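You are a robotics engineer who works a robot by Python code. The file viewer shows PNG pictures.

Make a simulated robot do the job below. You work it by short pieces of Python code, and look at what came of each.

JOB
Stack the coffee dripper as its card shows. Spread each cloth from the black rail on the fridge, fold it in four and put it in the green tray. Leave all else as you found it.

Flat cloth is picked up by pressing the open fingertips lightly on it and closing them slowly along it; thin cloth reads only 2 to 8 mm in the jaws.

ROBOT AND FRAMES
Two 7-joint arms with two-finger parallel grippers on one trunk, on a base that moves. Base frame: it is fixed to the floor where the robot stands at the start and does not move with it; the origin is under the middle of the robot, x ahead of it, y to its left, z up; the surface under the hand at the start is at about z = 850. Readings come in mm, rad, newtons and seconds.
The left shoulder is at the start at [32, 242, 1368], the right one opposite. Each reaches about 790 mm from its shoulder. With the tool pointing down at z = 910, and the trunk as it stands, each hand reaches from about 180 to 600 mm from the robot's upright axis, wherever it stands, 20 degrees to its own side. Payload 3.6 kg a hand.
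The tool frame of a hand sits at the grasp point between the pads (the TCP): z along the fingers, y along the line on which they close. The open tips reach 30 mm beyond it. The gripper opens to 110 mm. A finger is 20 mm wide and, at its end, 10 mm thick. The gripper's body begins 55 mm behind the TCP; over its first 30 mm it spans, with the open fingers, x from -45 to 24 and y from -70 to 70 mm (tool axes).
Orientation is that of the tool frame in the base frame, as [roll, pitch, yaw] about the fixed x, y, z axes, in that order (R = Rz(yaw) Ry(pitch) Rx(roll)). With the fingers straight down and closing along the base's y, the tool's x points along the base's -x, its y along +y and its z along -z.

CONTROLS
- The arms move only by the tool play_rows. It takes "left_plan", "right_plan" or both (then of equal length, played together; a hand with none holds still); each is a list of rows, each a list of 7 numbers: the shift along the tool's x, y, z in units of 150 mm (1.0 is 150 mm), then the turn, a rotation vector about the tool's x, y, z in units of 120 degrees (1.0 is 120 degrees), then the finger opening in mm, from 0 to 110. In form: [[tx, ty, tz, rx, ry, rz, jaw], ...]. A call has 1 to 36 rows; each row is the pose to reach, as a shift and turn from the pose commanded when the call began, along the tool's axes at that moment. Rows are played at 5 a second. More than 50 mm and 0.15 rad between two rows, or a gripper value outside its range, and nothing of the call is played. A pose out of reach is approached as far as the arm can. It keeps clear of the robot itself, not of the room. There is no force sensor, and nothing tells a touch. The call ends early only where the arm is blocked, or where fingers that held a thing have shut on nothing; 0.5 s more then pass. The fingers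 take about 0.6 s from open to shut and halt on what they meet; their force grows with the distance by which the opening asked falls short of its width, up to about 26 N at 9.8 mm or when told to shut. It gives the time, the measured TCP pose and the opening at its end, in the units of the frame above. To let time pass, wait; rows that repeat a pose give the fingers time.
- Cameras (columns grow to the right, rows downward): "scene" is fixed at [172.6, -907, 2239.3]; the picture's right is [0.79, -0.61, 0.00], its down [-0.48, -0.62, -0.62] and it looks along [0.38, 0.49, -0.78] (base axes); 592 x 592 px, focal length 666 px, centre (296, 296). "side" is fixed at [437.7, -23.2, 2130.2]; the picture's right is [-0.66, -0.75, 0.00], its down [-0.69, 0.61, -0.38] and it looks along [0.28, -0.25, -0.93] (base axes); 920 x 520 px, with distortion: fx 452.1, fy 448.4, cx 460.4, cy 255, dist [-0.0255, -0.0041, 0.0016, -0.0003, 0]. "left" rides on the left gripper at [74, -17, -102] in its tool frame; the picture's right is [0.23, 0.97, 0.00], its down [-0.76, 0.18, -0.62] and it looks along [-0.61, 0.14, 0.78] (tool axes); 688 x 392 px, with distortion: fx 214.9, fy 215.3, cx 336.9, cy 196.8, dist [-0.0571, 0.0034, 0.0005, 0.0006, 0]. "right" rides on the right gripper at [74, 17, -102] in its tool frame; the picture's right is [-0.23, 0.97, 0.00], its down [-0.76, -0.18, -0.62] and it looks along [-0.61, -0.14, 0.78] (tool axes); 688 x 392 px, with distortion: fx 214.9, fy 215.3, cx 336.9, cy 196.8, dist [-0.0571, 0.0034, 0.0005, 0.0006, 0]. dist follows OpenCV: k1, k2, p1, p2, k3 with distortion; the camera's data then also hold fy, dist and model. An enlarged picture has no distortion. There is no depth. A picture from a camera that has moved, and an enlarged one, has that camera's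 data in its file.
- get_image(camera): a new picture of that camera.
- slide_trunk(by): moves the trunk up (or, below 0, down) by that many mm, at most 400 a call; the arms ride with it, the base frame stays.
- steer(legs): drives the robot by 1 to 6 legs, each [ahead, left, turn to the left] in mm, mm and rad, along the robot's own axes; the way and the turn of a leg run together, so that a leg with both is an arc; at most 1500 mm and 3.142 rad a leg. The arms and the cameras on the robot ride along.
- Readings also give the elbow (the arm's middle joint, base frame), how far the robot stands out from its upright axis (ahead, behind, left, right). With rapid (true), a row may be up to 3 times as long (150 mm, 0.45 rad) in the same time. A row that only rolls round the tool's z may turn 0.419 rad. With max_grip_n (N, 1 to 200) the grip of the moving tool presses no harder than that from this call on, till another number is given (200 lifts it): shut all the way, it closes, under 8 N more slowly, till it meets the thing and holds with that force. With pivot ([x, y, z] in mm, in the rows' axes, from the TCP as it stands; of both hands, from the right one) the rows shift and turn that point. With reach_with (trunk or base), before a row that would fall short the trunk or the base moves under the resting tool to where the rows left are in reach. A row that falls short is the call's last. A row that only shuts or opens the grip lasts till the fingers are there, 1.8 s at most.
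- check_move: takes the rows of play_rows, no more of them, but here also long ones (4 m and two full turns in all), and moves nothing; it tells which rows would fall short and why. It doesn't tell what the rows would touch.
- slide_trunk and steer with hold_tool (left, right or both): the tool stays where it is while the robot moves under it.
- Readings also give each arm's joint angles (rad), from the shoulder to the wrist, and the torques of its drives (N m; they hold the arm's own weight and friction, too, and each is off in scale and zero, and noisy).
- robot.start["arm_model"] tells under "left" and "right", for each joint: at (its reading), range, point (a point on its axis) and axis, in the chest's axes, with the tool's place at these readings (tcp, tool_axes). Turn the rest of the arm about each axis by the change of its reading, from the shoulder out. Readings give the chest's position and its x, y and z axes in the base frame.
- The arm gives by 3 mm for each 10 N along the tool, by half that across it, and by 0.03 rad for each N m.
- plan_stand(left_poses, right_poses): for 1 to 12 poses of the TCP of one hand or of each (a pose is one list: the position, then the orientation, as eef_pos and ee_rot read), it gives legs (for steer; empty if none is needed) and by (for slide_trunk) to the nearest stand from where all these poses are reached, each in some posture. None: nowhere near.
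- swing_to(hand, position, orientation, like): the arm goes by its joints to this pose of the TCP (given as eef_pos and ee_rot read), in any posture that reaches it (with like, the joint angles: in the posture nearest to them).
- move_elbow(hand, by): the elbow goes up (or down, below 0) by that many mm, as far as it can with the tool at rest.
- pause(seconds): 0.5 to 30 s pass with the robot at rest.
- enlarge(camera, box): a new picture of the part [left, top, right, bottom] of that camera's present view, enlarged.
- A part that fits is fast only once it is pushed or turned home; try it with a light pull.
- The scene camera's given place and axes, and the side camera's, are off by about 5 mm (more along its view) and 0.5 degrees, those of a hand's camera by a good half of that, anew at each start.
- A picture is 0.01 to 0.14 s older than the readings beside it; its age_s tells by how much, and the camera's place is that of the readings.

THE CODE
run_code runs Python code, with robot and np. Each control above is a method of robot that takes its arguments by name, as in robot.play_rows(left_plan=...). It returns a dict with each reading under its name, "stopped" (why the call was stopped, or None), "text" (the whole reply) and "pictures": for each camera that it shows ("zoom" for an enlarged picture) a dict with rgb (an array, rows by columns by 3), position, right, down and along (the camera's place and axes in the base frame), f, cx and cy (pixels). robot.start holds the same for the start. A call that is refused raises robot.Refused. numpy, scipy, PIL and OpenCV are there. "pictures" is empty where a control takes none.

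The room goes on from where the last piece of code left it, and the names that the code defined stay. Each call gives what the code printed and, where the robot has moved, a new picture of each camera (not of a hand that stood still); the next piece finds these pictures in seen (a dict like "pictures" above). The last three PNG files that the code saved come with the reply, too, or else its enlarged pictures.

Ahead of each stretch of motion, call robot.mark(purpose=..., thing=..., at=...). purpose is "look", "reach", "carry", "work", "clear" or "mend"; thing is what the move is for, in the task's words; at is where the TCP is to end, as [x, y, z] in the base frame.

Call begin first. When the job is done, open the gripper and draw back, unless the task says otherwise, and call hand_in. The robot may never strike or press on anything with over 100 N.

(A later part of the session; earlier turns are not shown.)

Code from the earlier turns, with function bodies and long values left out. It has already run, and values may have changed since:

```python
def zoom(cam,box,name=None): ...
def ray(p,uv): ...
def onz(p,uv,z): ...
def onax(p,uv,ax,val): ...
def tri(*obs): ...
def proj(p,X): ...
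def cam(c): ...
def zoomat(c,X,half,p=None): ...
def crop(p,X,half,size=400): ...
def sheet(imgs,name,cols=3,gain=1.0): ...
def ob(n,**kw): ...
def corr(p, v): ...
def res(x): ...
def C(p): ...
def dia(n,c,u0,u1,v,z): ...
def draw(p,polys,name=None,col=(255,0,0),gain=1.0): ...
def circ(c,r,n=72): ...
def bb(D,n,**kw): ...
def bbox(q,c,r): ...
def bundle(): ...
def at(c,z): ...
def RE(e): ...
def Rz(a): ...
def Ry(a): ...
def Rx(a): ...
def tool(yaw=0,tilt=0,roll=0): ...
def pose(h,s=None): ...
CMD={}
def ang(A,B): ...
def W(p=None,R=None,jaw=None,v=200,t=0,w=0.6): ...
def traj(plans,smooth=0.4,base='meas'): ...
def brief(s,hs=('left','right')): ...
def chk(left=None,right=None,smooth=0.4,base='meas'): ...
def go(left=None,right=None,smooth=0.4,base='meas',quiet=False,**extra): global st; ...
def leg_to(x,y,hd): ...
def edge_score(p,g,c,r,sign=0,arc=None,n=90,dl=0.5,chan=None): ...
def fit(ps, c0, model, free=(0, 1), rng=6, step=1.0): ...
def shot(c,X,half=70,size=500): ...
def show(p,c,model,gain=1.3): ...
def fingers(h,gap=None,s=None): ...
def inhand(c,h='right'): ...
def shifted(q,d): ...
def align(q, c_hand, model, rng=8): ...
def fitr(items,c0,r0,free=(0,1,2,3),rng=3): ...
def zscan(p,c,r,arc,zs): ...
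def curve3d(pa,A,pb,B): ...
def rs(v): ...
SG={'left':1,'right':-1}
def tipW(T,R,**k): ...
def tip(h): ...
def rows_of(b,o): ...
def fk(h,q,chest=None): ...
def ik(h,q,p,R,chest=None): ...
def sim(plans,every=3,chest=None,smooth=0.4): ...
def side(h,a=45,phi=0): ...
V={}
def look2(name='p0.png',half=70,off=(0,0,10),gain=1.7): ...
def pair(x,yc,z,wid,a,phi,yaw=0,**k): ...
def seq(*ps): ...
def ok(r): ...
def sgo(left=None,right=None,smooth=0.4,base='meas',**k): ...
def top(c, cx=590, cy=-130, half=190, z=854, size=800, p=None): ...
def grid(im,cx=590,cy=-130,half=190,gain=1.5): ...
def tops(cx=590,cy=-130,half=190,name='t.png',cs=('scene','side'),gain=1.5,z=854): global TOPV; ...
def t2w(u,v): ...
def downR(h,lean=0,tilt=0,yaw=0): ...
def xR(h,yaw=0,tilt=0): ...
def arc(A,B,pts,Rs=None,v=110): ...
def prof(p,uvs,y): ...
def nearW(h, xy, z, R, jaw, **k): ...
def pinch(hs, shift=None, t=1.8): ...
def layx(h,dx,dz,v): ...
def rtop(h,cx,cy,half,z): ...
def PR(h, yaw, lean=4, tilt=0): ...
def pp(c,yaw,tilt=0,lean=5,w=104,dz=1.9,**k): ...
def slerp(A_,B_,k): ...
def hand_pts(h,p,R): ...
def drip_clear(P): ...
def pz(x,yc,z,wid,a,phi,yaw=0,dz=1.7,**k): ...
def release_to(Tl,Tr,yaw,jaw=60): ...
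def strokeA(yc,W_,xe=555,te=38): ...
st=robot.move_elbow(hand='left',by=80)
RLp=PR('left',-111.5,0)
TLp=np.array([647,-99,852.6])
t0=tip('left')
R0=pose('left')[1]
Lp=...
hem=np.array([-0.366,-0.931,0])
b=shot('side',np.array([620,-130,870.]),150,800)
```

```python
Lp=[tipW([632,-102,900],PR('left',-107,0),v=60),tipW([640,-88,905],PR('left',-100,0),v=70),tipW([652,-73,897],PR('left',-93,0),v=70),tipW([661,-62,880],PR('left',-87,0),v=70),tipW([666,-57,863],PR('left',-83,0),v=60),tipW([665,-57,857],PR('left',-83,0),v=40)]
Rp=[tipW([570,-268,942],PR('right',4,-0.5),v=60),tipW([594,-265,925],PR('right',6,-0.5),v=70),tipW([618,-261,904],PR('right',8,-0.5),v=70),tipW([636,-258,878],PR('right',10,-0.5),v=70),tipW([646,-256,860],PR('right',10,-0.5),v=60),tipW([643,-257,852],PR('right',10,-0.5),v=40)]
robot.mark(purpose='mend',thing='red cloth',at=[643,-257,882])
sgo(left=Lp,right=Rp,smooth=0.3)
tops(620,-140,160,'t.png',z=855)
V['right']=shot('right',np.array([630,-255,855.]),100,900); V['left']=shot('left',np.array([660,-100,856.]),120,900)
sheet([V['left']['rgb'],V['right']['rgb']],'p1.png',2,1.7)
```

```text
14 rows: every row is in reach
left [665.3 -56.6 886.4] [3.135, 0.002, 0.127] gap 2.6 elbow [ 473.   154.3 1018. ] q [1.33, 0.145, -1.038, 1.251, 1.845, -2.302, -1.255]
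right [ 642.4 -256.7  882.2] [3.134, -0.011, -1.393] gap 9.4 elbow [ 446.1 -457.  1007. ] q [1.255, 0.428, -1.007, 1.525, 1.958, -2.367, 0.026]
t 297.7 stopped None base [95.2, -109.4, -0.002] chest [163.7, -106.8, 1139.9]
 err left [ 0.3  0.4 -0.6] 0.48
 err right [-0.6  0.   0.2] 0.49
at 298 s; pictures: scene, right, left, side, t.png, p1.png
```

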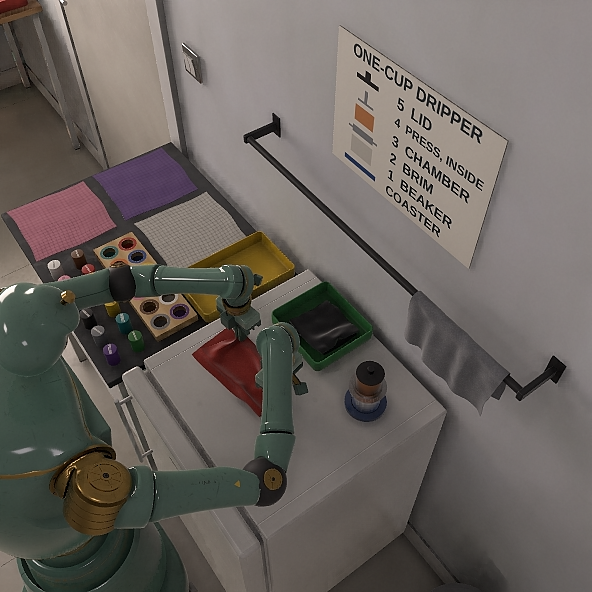

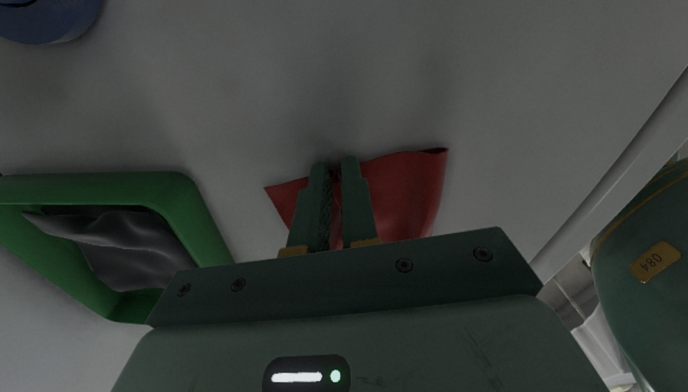

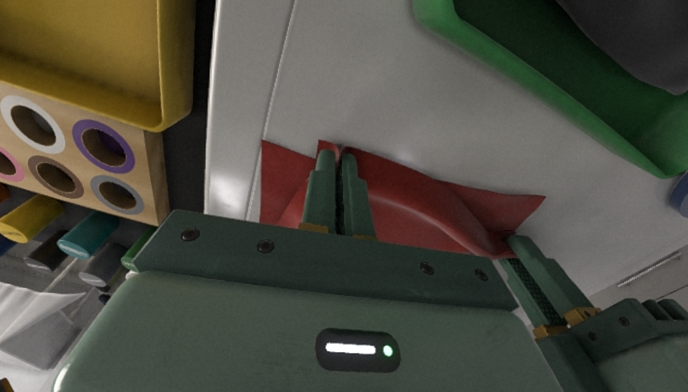

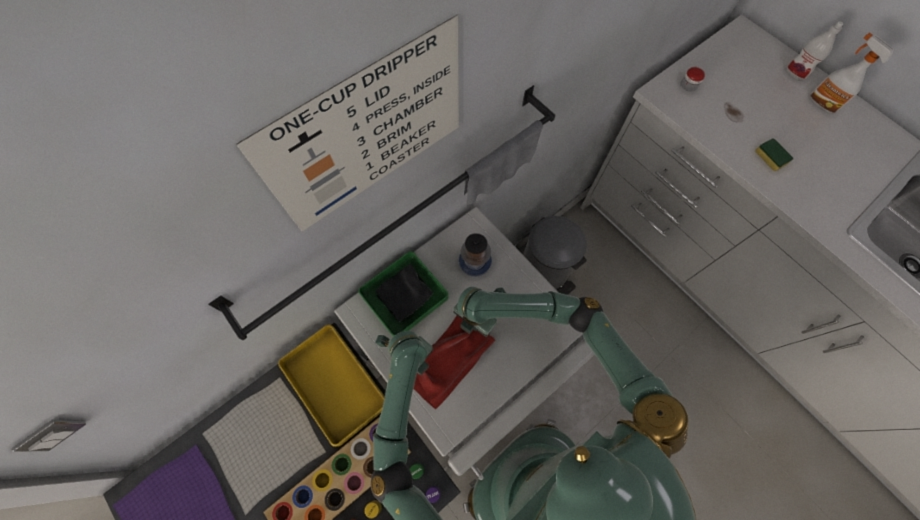

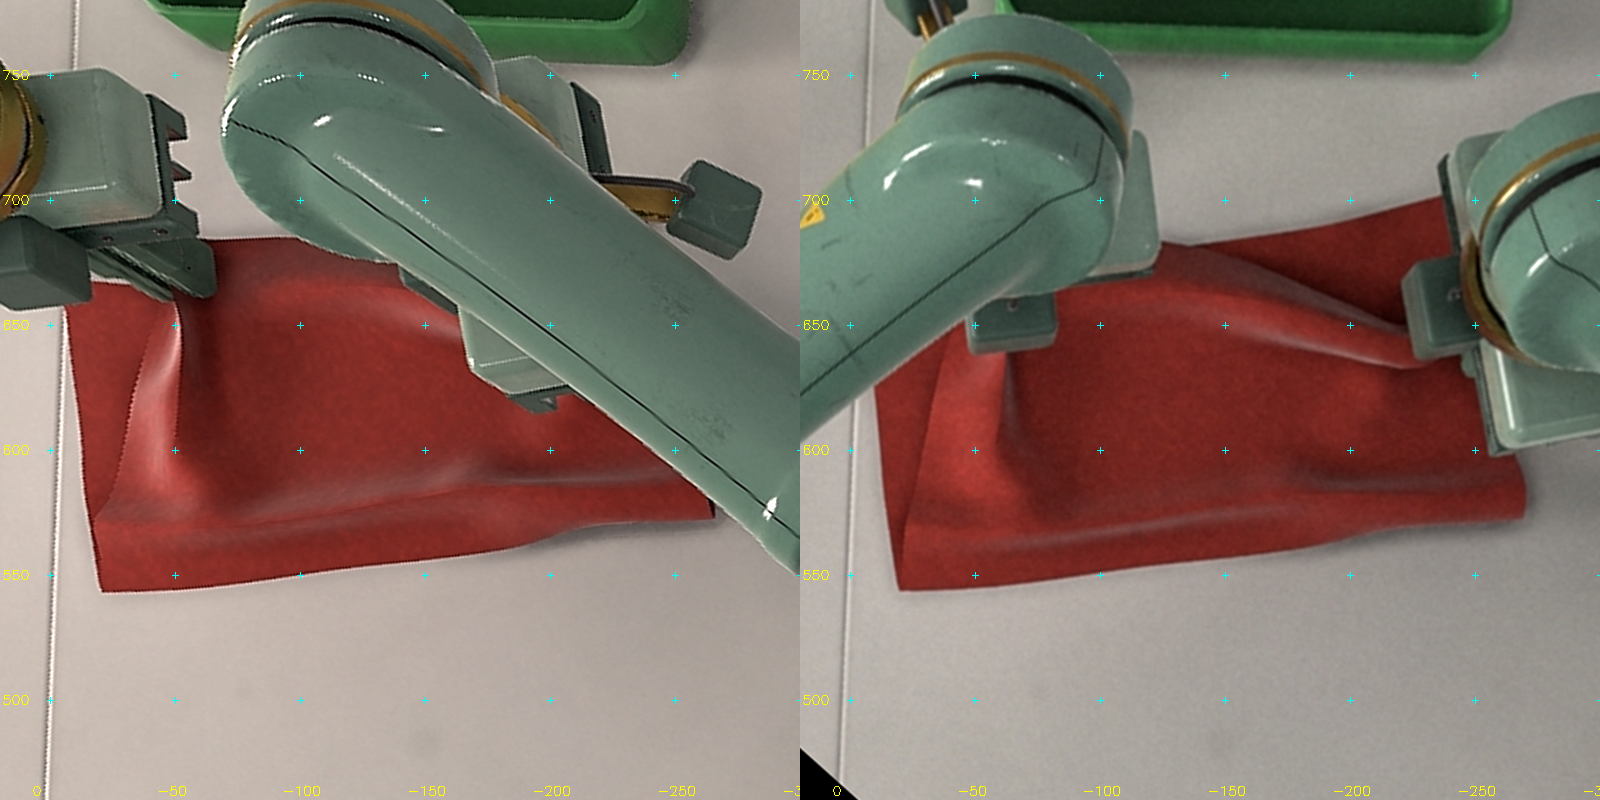

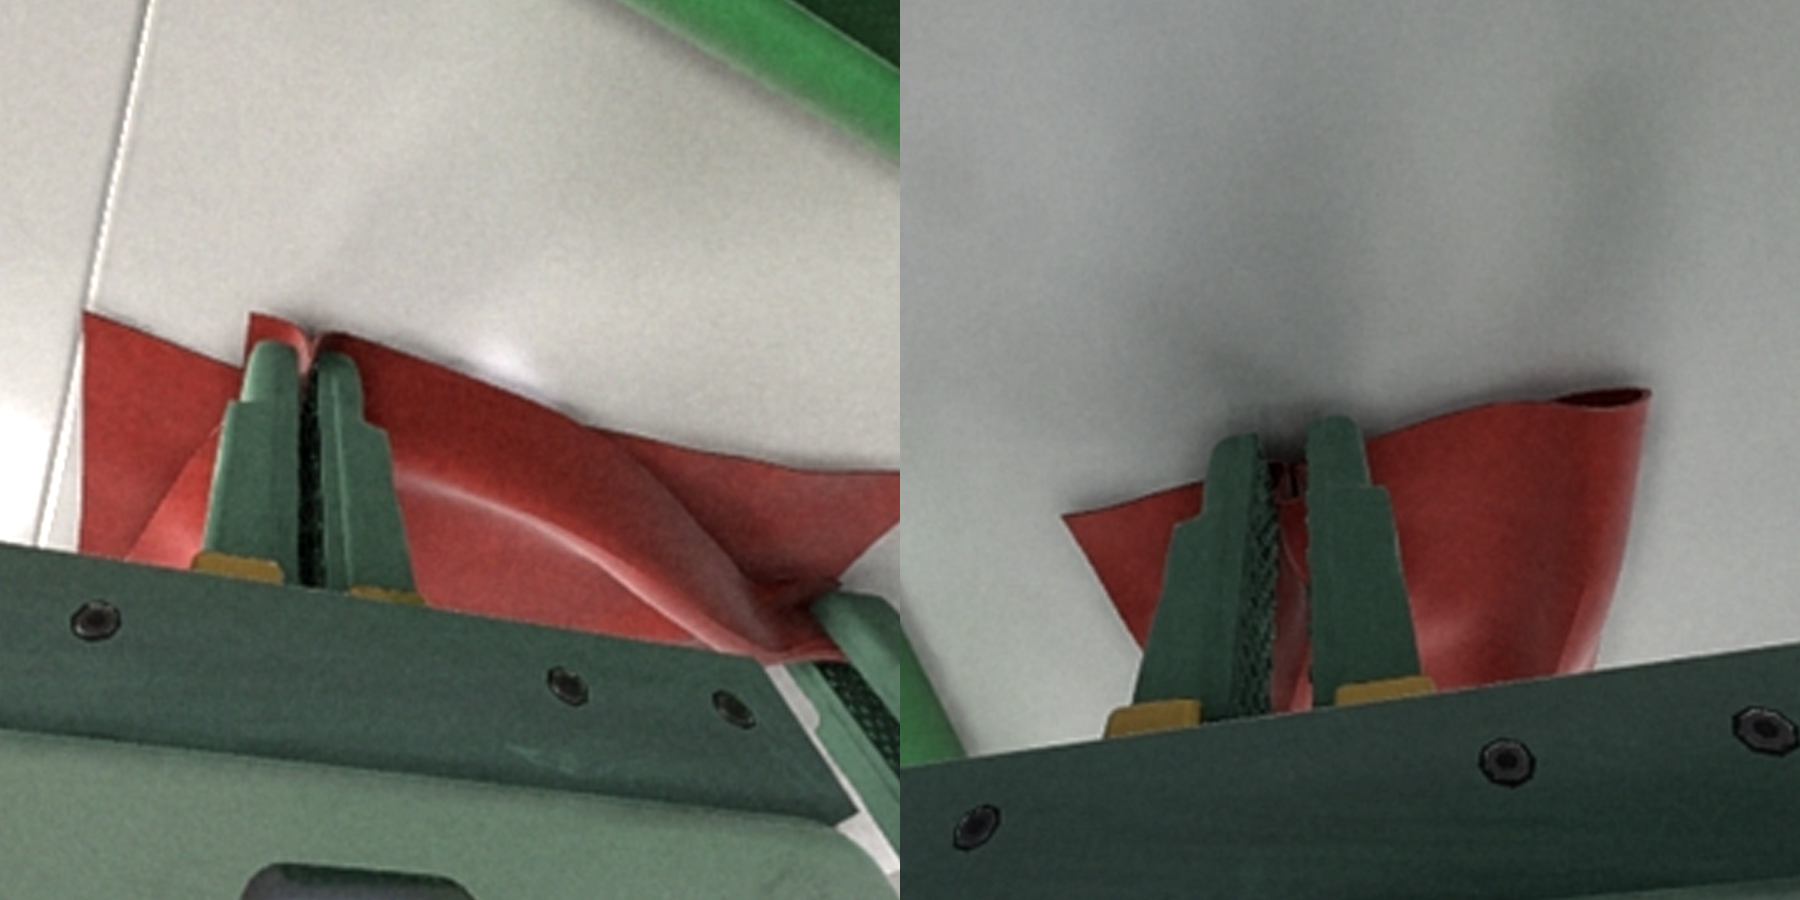

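```python
RL=PR('left',-83,0); RR=PR('right',10,-0.5)
TL=np.array([660,-57,852.6]); TR=np.array([643,-256,847.6])
dl=np.array([-0.12,0.99,0]); dr=np.array([0.975,0.22,0])
Lp=[tipW(TL,RL,v=30),tipW(TL+22*dl,RL,jaw=44,t=1.2),tipW(TL+22*dl+[0,0,14],RL,v=60),tipW(TL+10*dl+[0,0,50],RL,jaw=50,v=120)]
Rp=[tipW(TR,RR,v=30),tipW(TR+21*dr,RR,jaw=50,t=1.2),tipW(TR+21*dr+[0,0,14],RR,v=60),tipW(TR+10*dr+[0,-10,50],RR,v=120)]
robot.mark(purpose='clear',thing='red cloth',at=[653,-264,928])
sgo(left=Lp,right=Rp,smooth=0.2)
tops(620,-140,160,'t.png',z=855)
V['right']=shot('right',np.array([640,-245,855.]),100,900); V['left']=shot('left',np.array([660,-110,856.]),130,900)
sheet([V['left']['rgb'],V['right']['rgb']],'p1.png',2,1.7)
sheet([rtop('left',620,-130,150,854),rtop('right',620,-200,130,850.5)],'p0.png',2,0.9)
```

```text
11 rows: every row is in reach
left [658.6 -47.  933. ] [3.14, -0.003, 0.122] gap 50.9 elbow [ 482.   170.  1046.1] q [1.428, 0.197, -1.07, 1.339, 2.042, -2.41, -1.115]
right [ 653.3 -263.9  927. ] [3.141, -0.007, -1.402] gap 50.2 elbow [ 457.9 -463.1 1040.1] q [1.382, 0.45, -1.042, 1.506, 2.1, -2.412, 0.075]
t 300.5 stopped None base [95.2, -109.4, -0.002] chest [164.2, -106.8, 1139.3]
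 err left [-0.2  0.1  0.4] 0.19
 err right [ 0.6 -0.4 -0.6] 0.35
at 301 s; pictures: scene, right, left, side, t.png, p1.png, p0.png
```

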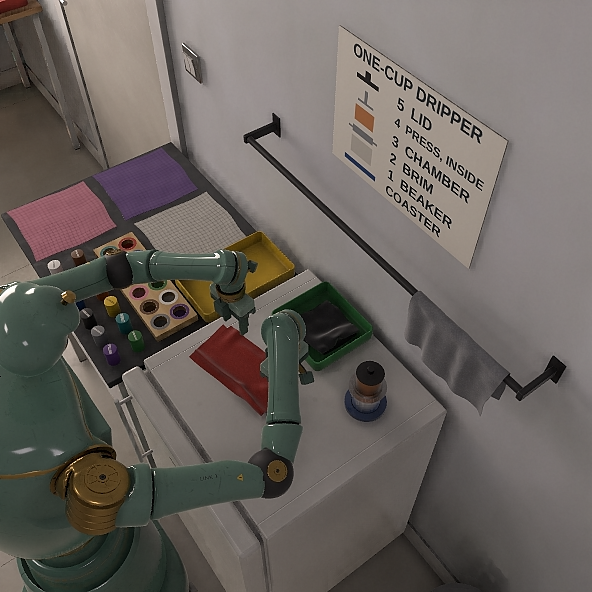

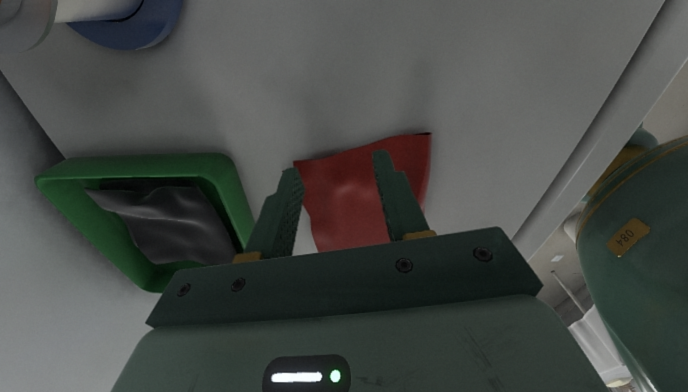

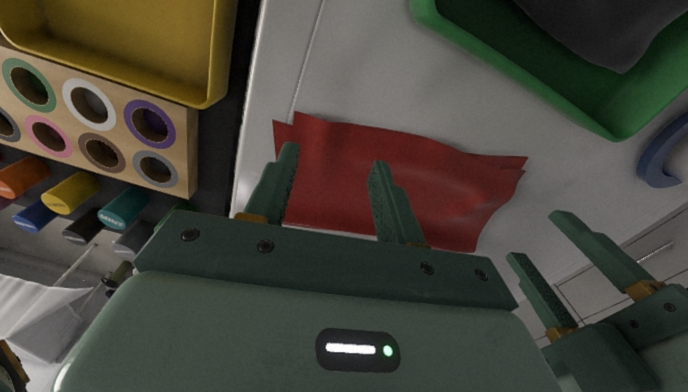

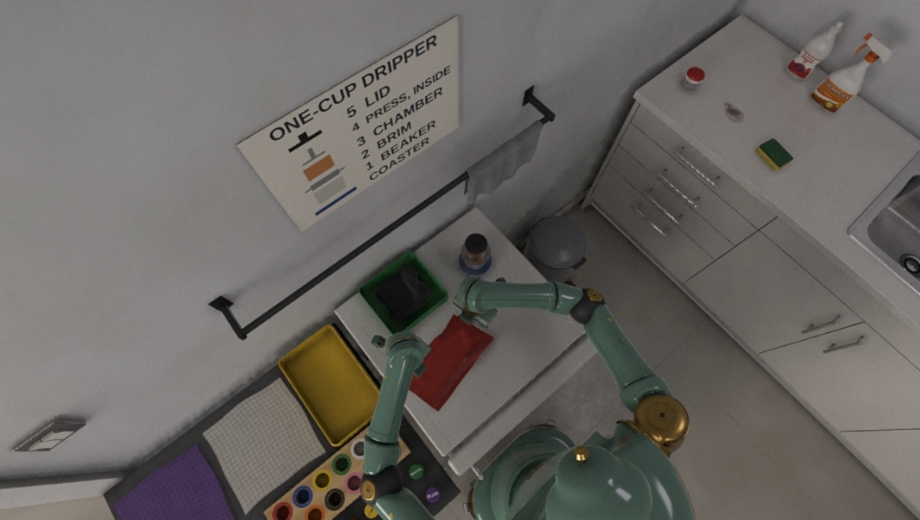

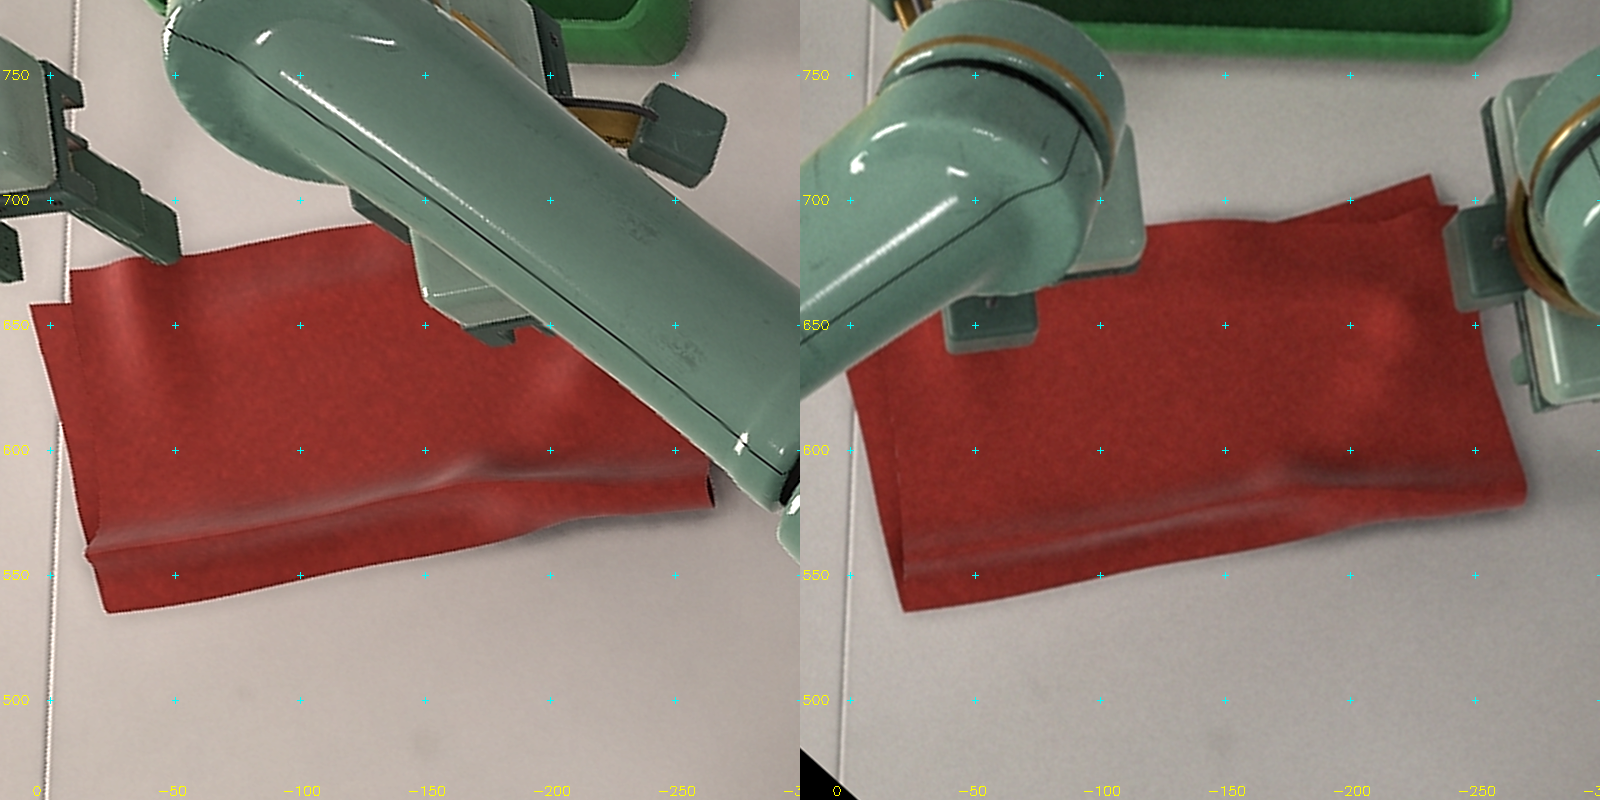

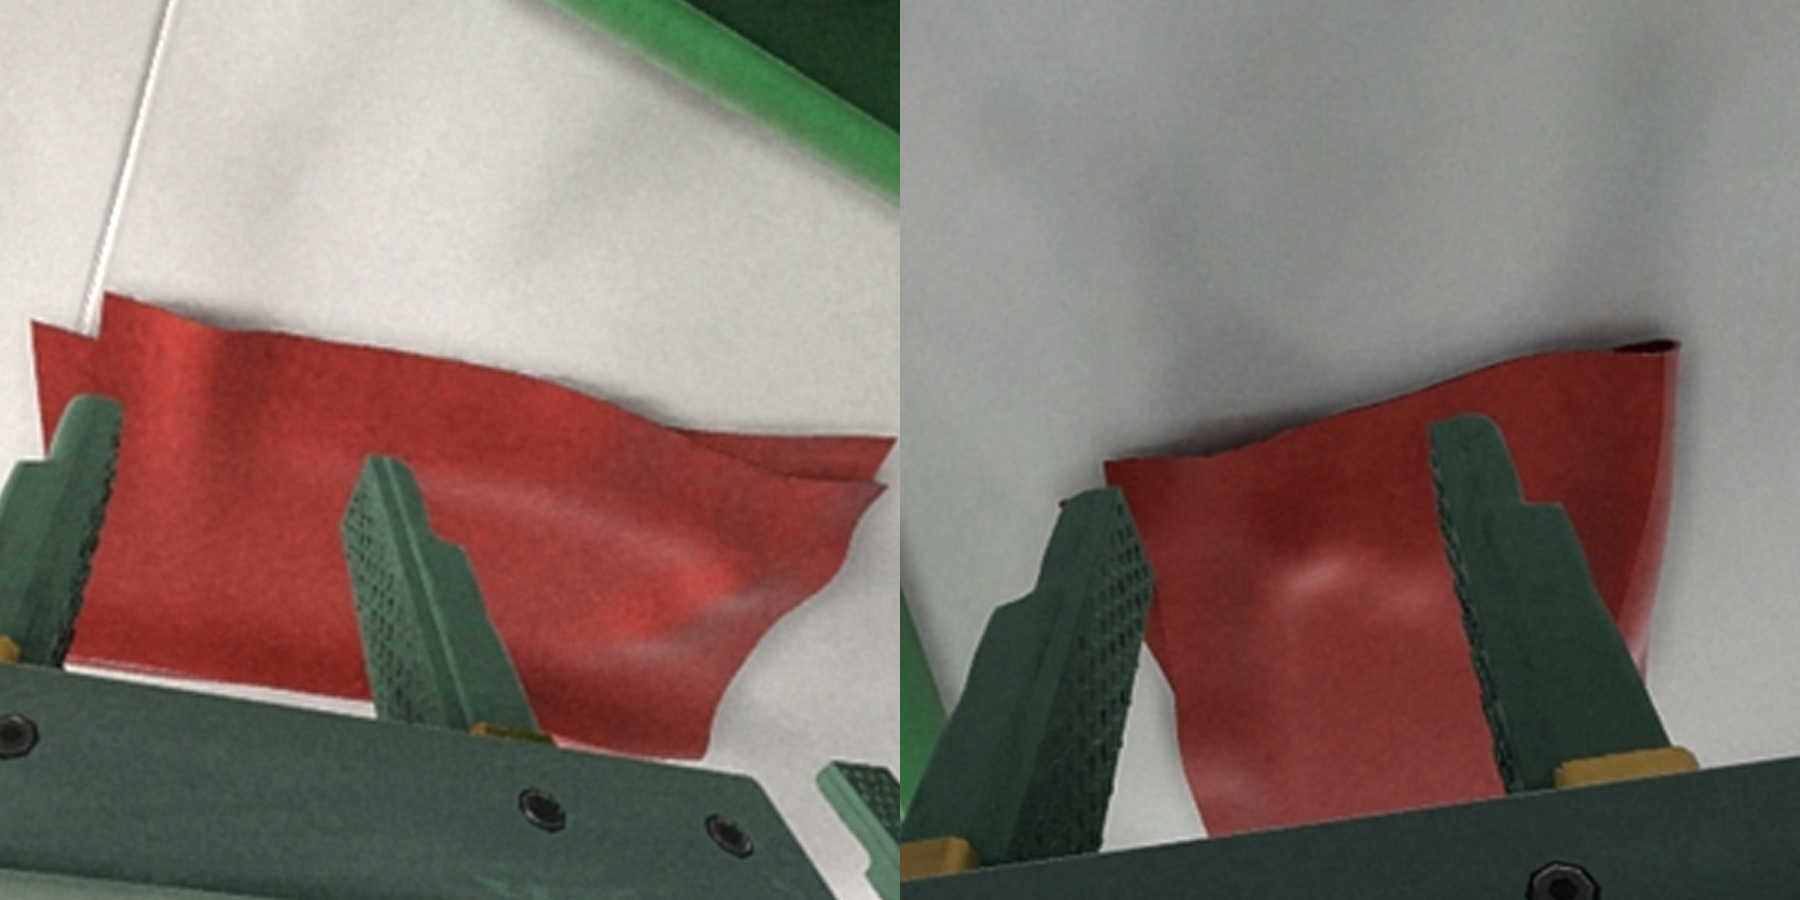

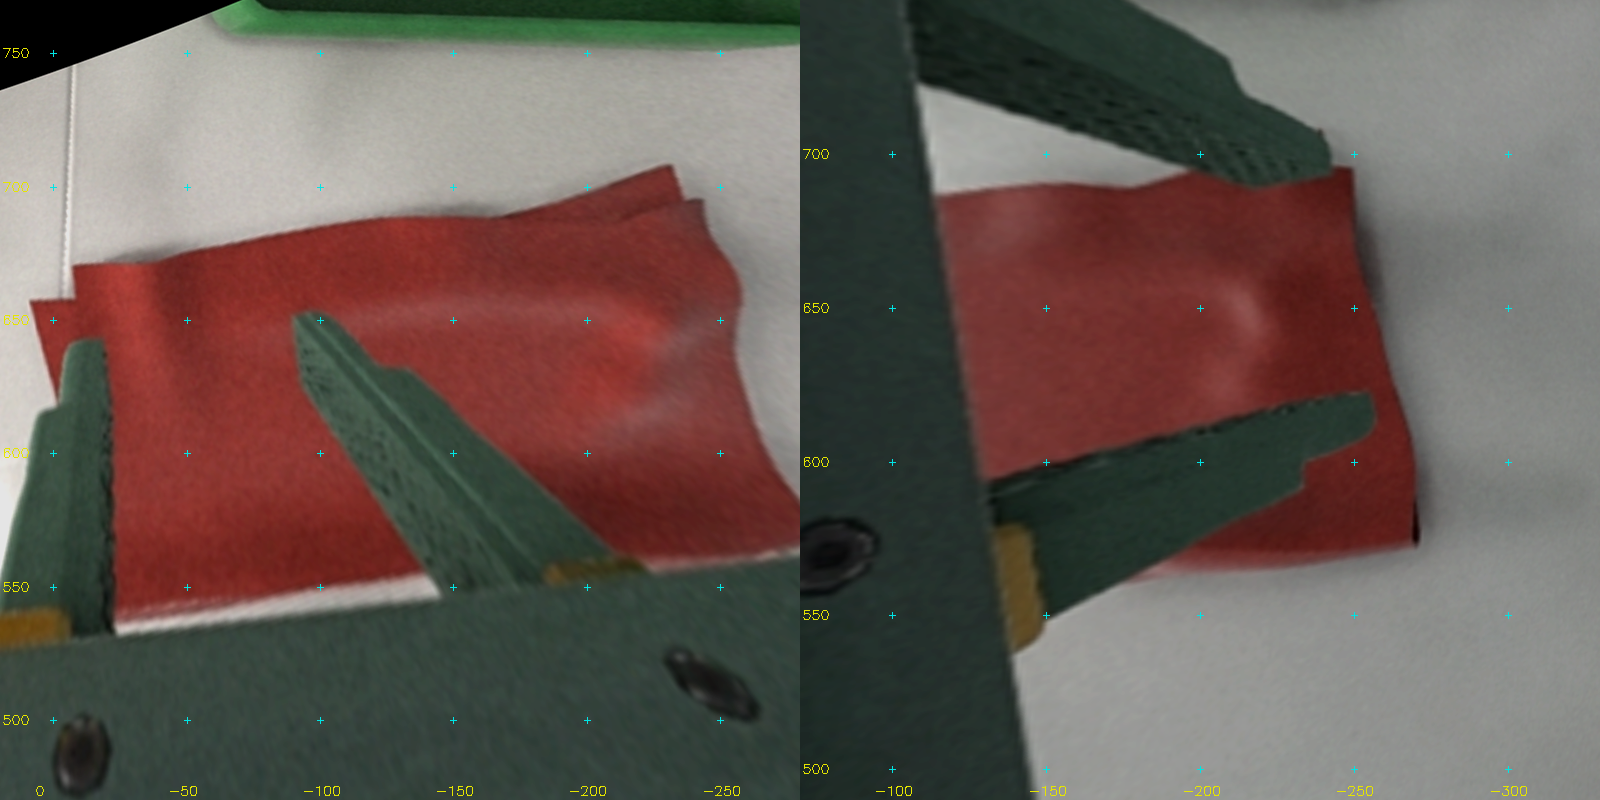

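```python
YW=-79
RL=PR('left',YW,2); RR=PR('right',YW,7)
R0=pose('right')[1]
Rp=[tipW([585,-235,905],slerp(R0,RR,0.55),jaw=66,v=150,w=0.7),tipW([560,-175,897],slerp(R0,RR,0.95),jaw=78,v=150,w=0.7),tipW([564,-150,880],RR,v=90)]
Lp=[tipW([668,-55,903],slerp(pose('left')[1],RL,0.6),jaw=66),tipW([672,-85,897],RL,jaw=80),tipW([666,-122,884],RL,v=90)]
robot.mark(purpose='reach',thing='red cloth',at=[667,-122,914])
sgo(left=Lp,right=Rp)
b=shot('side',np.array([615,-135,1020.]),150,800)
sheet([rtop('left',630,-130,150,854),rtop('right',610,-140,150,850.5),b['rgb'],shot('left',np.array([680,-120,856.]),130,800)['rgb']],'p0.png',2,1.0)
```

```text
15 rows: every row is in reach
left [ 666.9 -121.9  913.7] [-3.14, 0.038, 0.194] gap 78.0 elbow [ 481.8   90.1 1052. ] q [1.445, -0.058, -1.07, 1.012, 1.888, -2.302, -1.176]
right [ 559.3 -150.3  909.2] [-3.137, 0.126, -2.948] gap 76.3 elbow [ 476.1 -436.1 1071.1] q [1.536, 0.372, -1.431, 1.864, 1.934, -2.026, 1.934]
t 304.0 stopped None base [95.2, -109.4, -0.002] chest [163.9, -106.9, 1139.7]
 err left [-0.1 -0.1 -0.3] 0.23
 err right [-1.1  0.4 -0.6] 0.35
at 304 s; pictures: scene, right, left, side, p0.png
```

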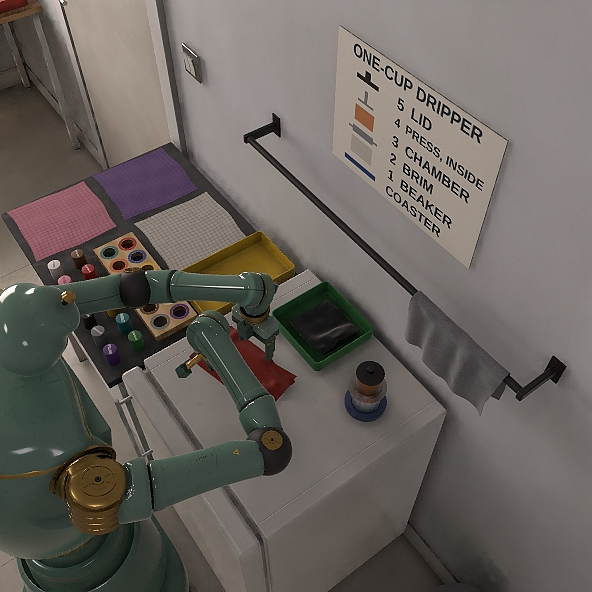

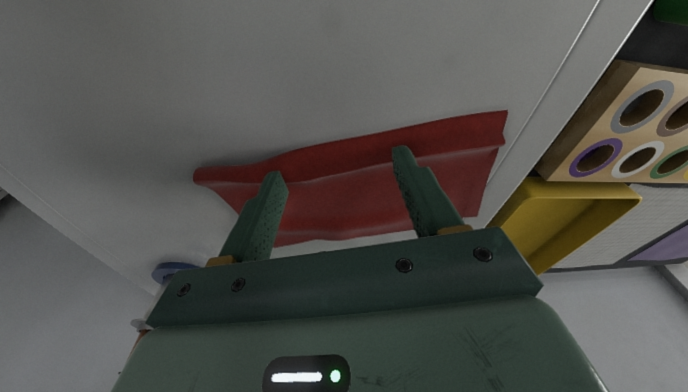

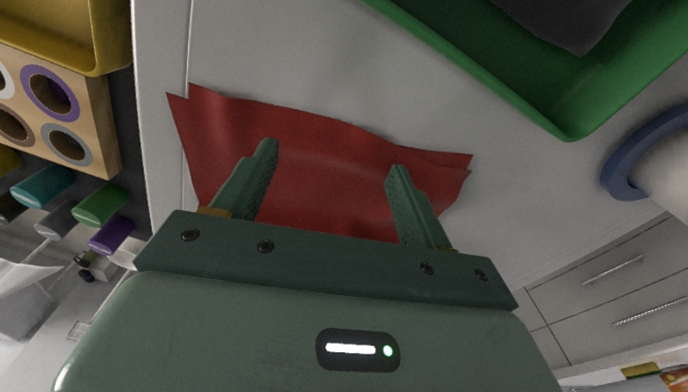

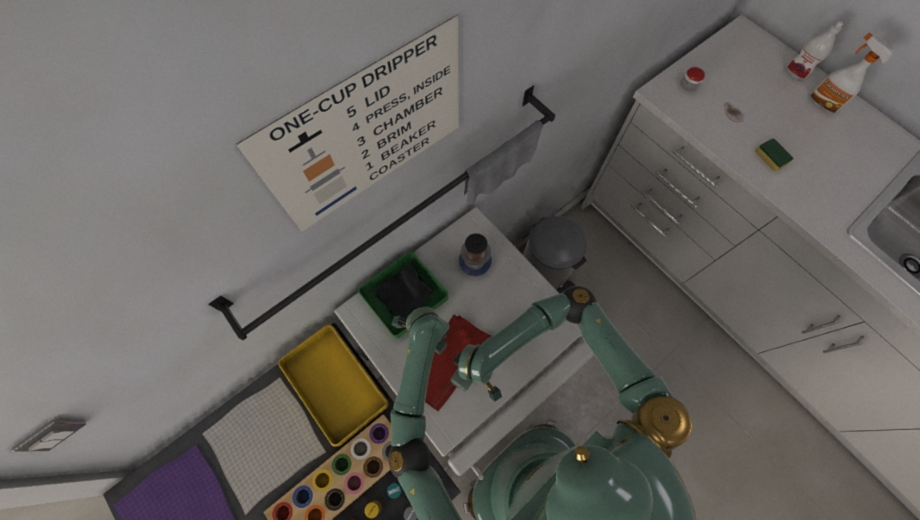

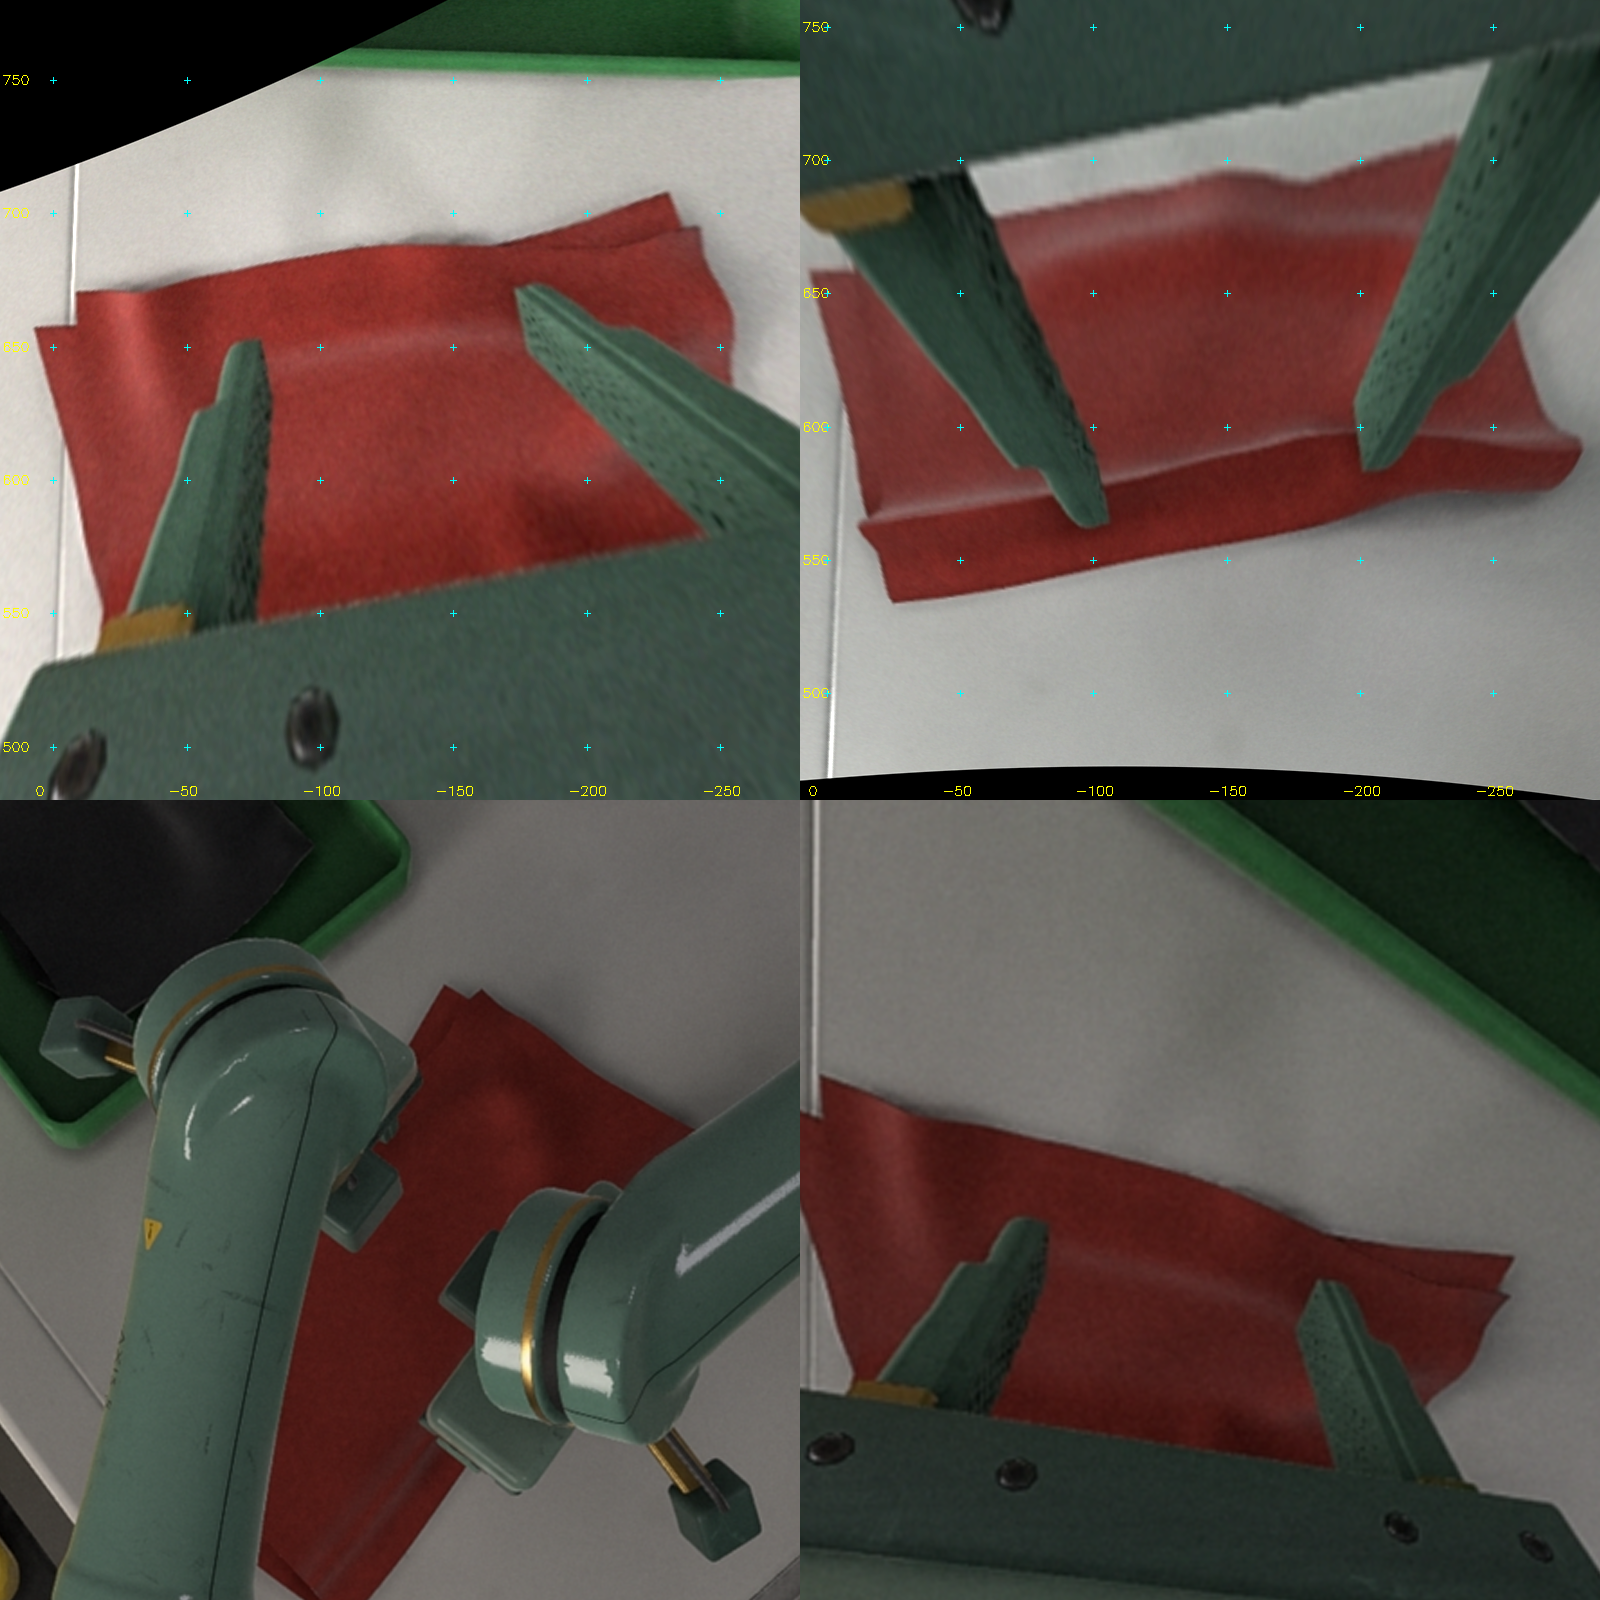

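```python
RL=PR('left',YW,3); RR=PR('right',YW,4)
TL=np.array([661.5,-122.3,852.1]); TR=np.array([569.5,-146.8,848.2])
robot.mark(purpose='reach',thing='red cloth',at=[663,-122,882])
sgo(left=[tipW(TL+[0,0,12],RL,jaw=80,v=80),tipW(TL,RL,v=30)],right=[tipW(TR+[0,0,14],RR,jaw=78,v=80),tipW(TR,RR,v=30)],smooth=0.2)
e={h:(pose(h)[0]-CMD[h][0])[2] for h in SG}; print(e)
look2(half=75,off=(0,0,5),gain=1.7)
```

```text
5 rows: every row is in reach
left [ 662.8 -122.4  884.8] [3.136, 0.051, 0.192] gap 78.0 elbow [ 477.    89.9 1034.9] q [1.388, -0.059, -1.07, 1.004, 1.81, -2.238, -1.234]
right [ 567.5 -146.9  880. ] [3.14, 0.073, -2.95] gap 76.1 elbow [ 473.7 -427.  1052.9] q [1.473, 0.344, -1.435, 1.763, 1.899, -1.993, 1.847]
t 305.4 stopped None base [95.2, -109.4, -0.002] chest [163.0, -106.8, 1139.7]
 err left [-0.2 -0.4  2.7] 0.33
 err right [0.1 0.3 1.9] 0.2
{'left': np.float64(2.7411139573624723), 'right': np.float64(1.873078492204968)}
at 305 s; pictures: scene, right, left, side, p0.png
```

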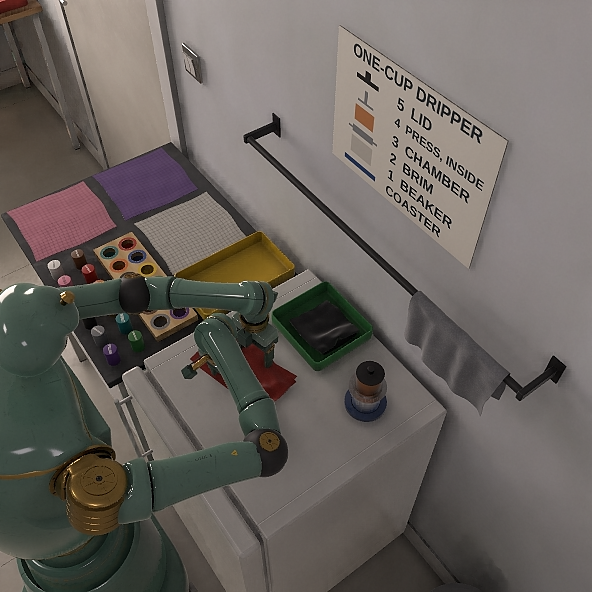

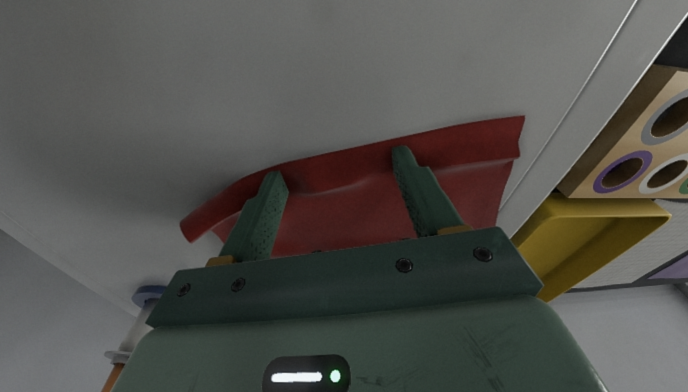

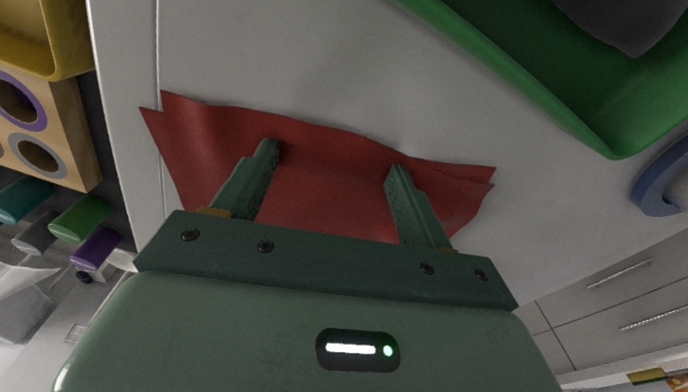

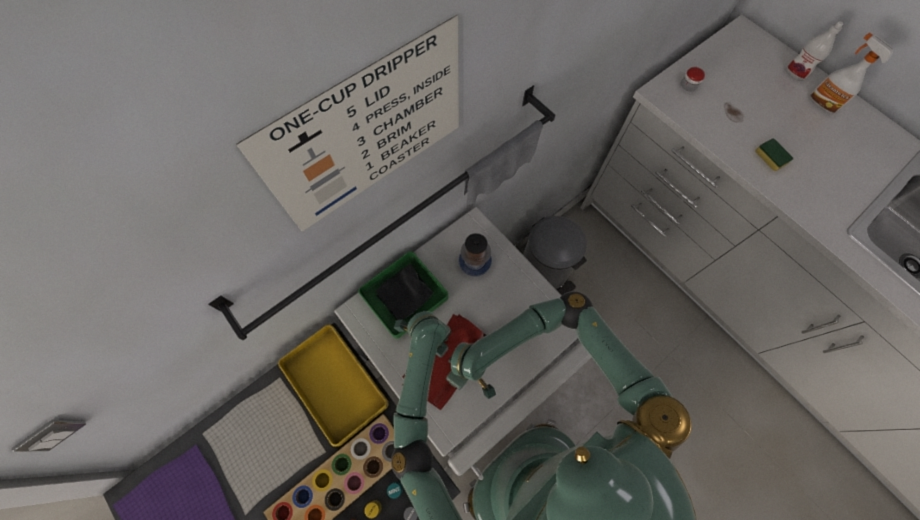

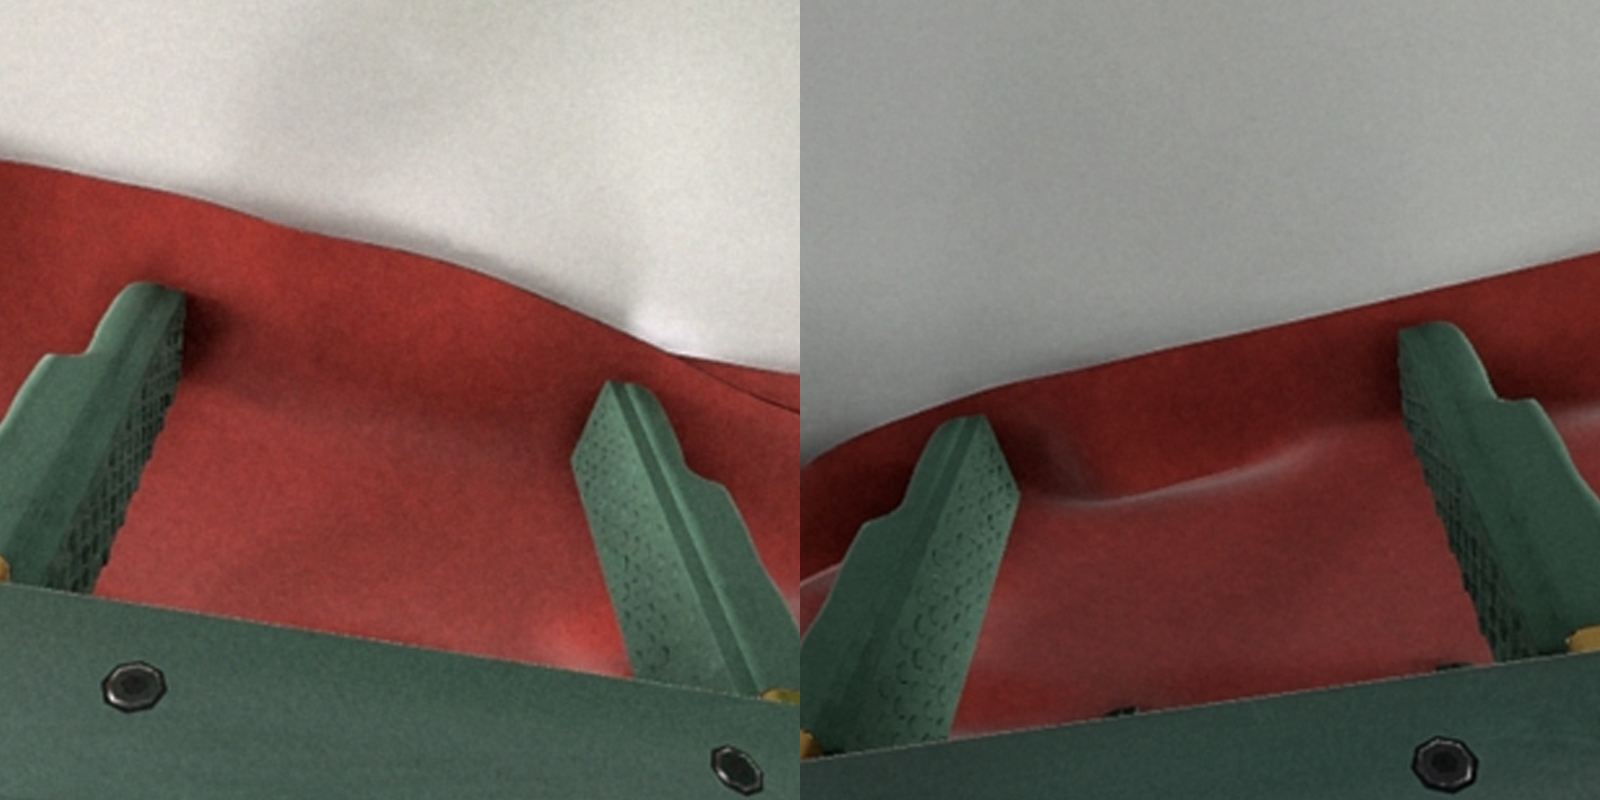

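```python
u=np.array([-0.982,-0.191,0])
robot.mark(purpose='work',thing='red cloth',at=[650,-125,882])
go(left=[W(CMD['left'][0]+5*u,jaw=52,t=0.8)],right=[W(CMD['right'][0]+5*u+[0,0,-0.5],jaw=50,t=0.8)],smooth=0,base='cmd')
look2(half=110,off=(0,0,5),gain=1.7)
```

```text
left [ 658.1 -123.5  884.8] [3.135, 0.049, 0.19] gap 51.8 elbow [ 477.1   92.9 1033. ] q [1.381, -0.047, -1.077, 1.038, 1.822, -2.244, -1.21]
right [ 563.1 -148.5  880.1] [3.14, 0.073, -2.948] gap 50.4 elbow [ 472.  -429.1 1048.1] q [1.457, 0.349, -1.419, 1.784, 1.901, -2.018, 1.868]
t 306.7 stopped None base [95.3, -109.4, -0.002] chest [163.3, -107.0, 1139.6]
 err left [-0.  -0.5  2.7] 0.43
 err right [ 0.6 -0.3  2.5] 0.23
at 307 s; pictures: scene, right, left, side, p0.png
```

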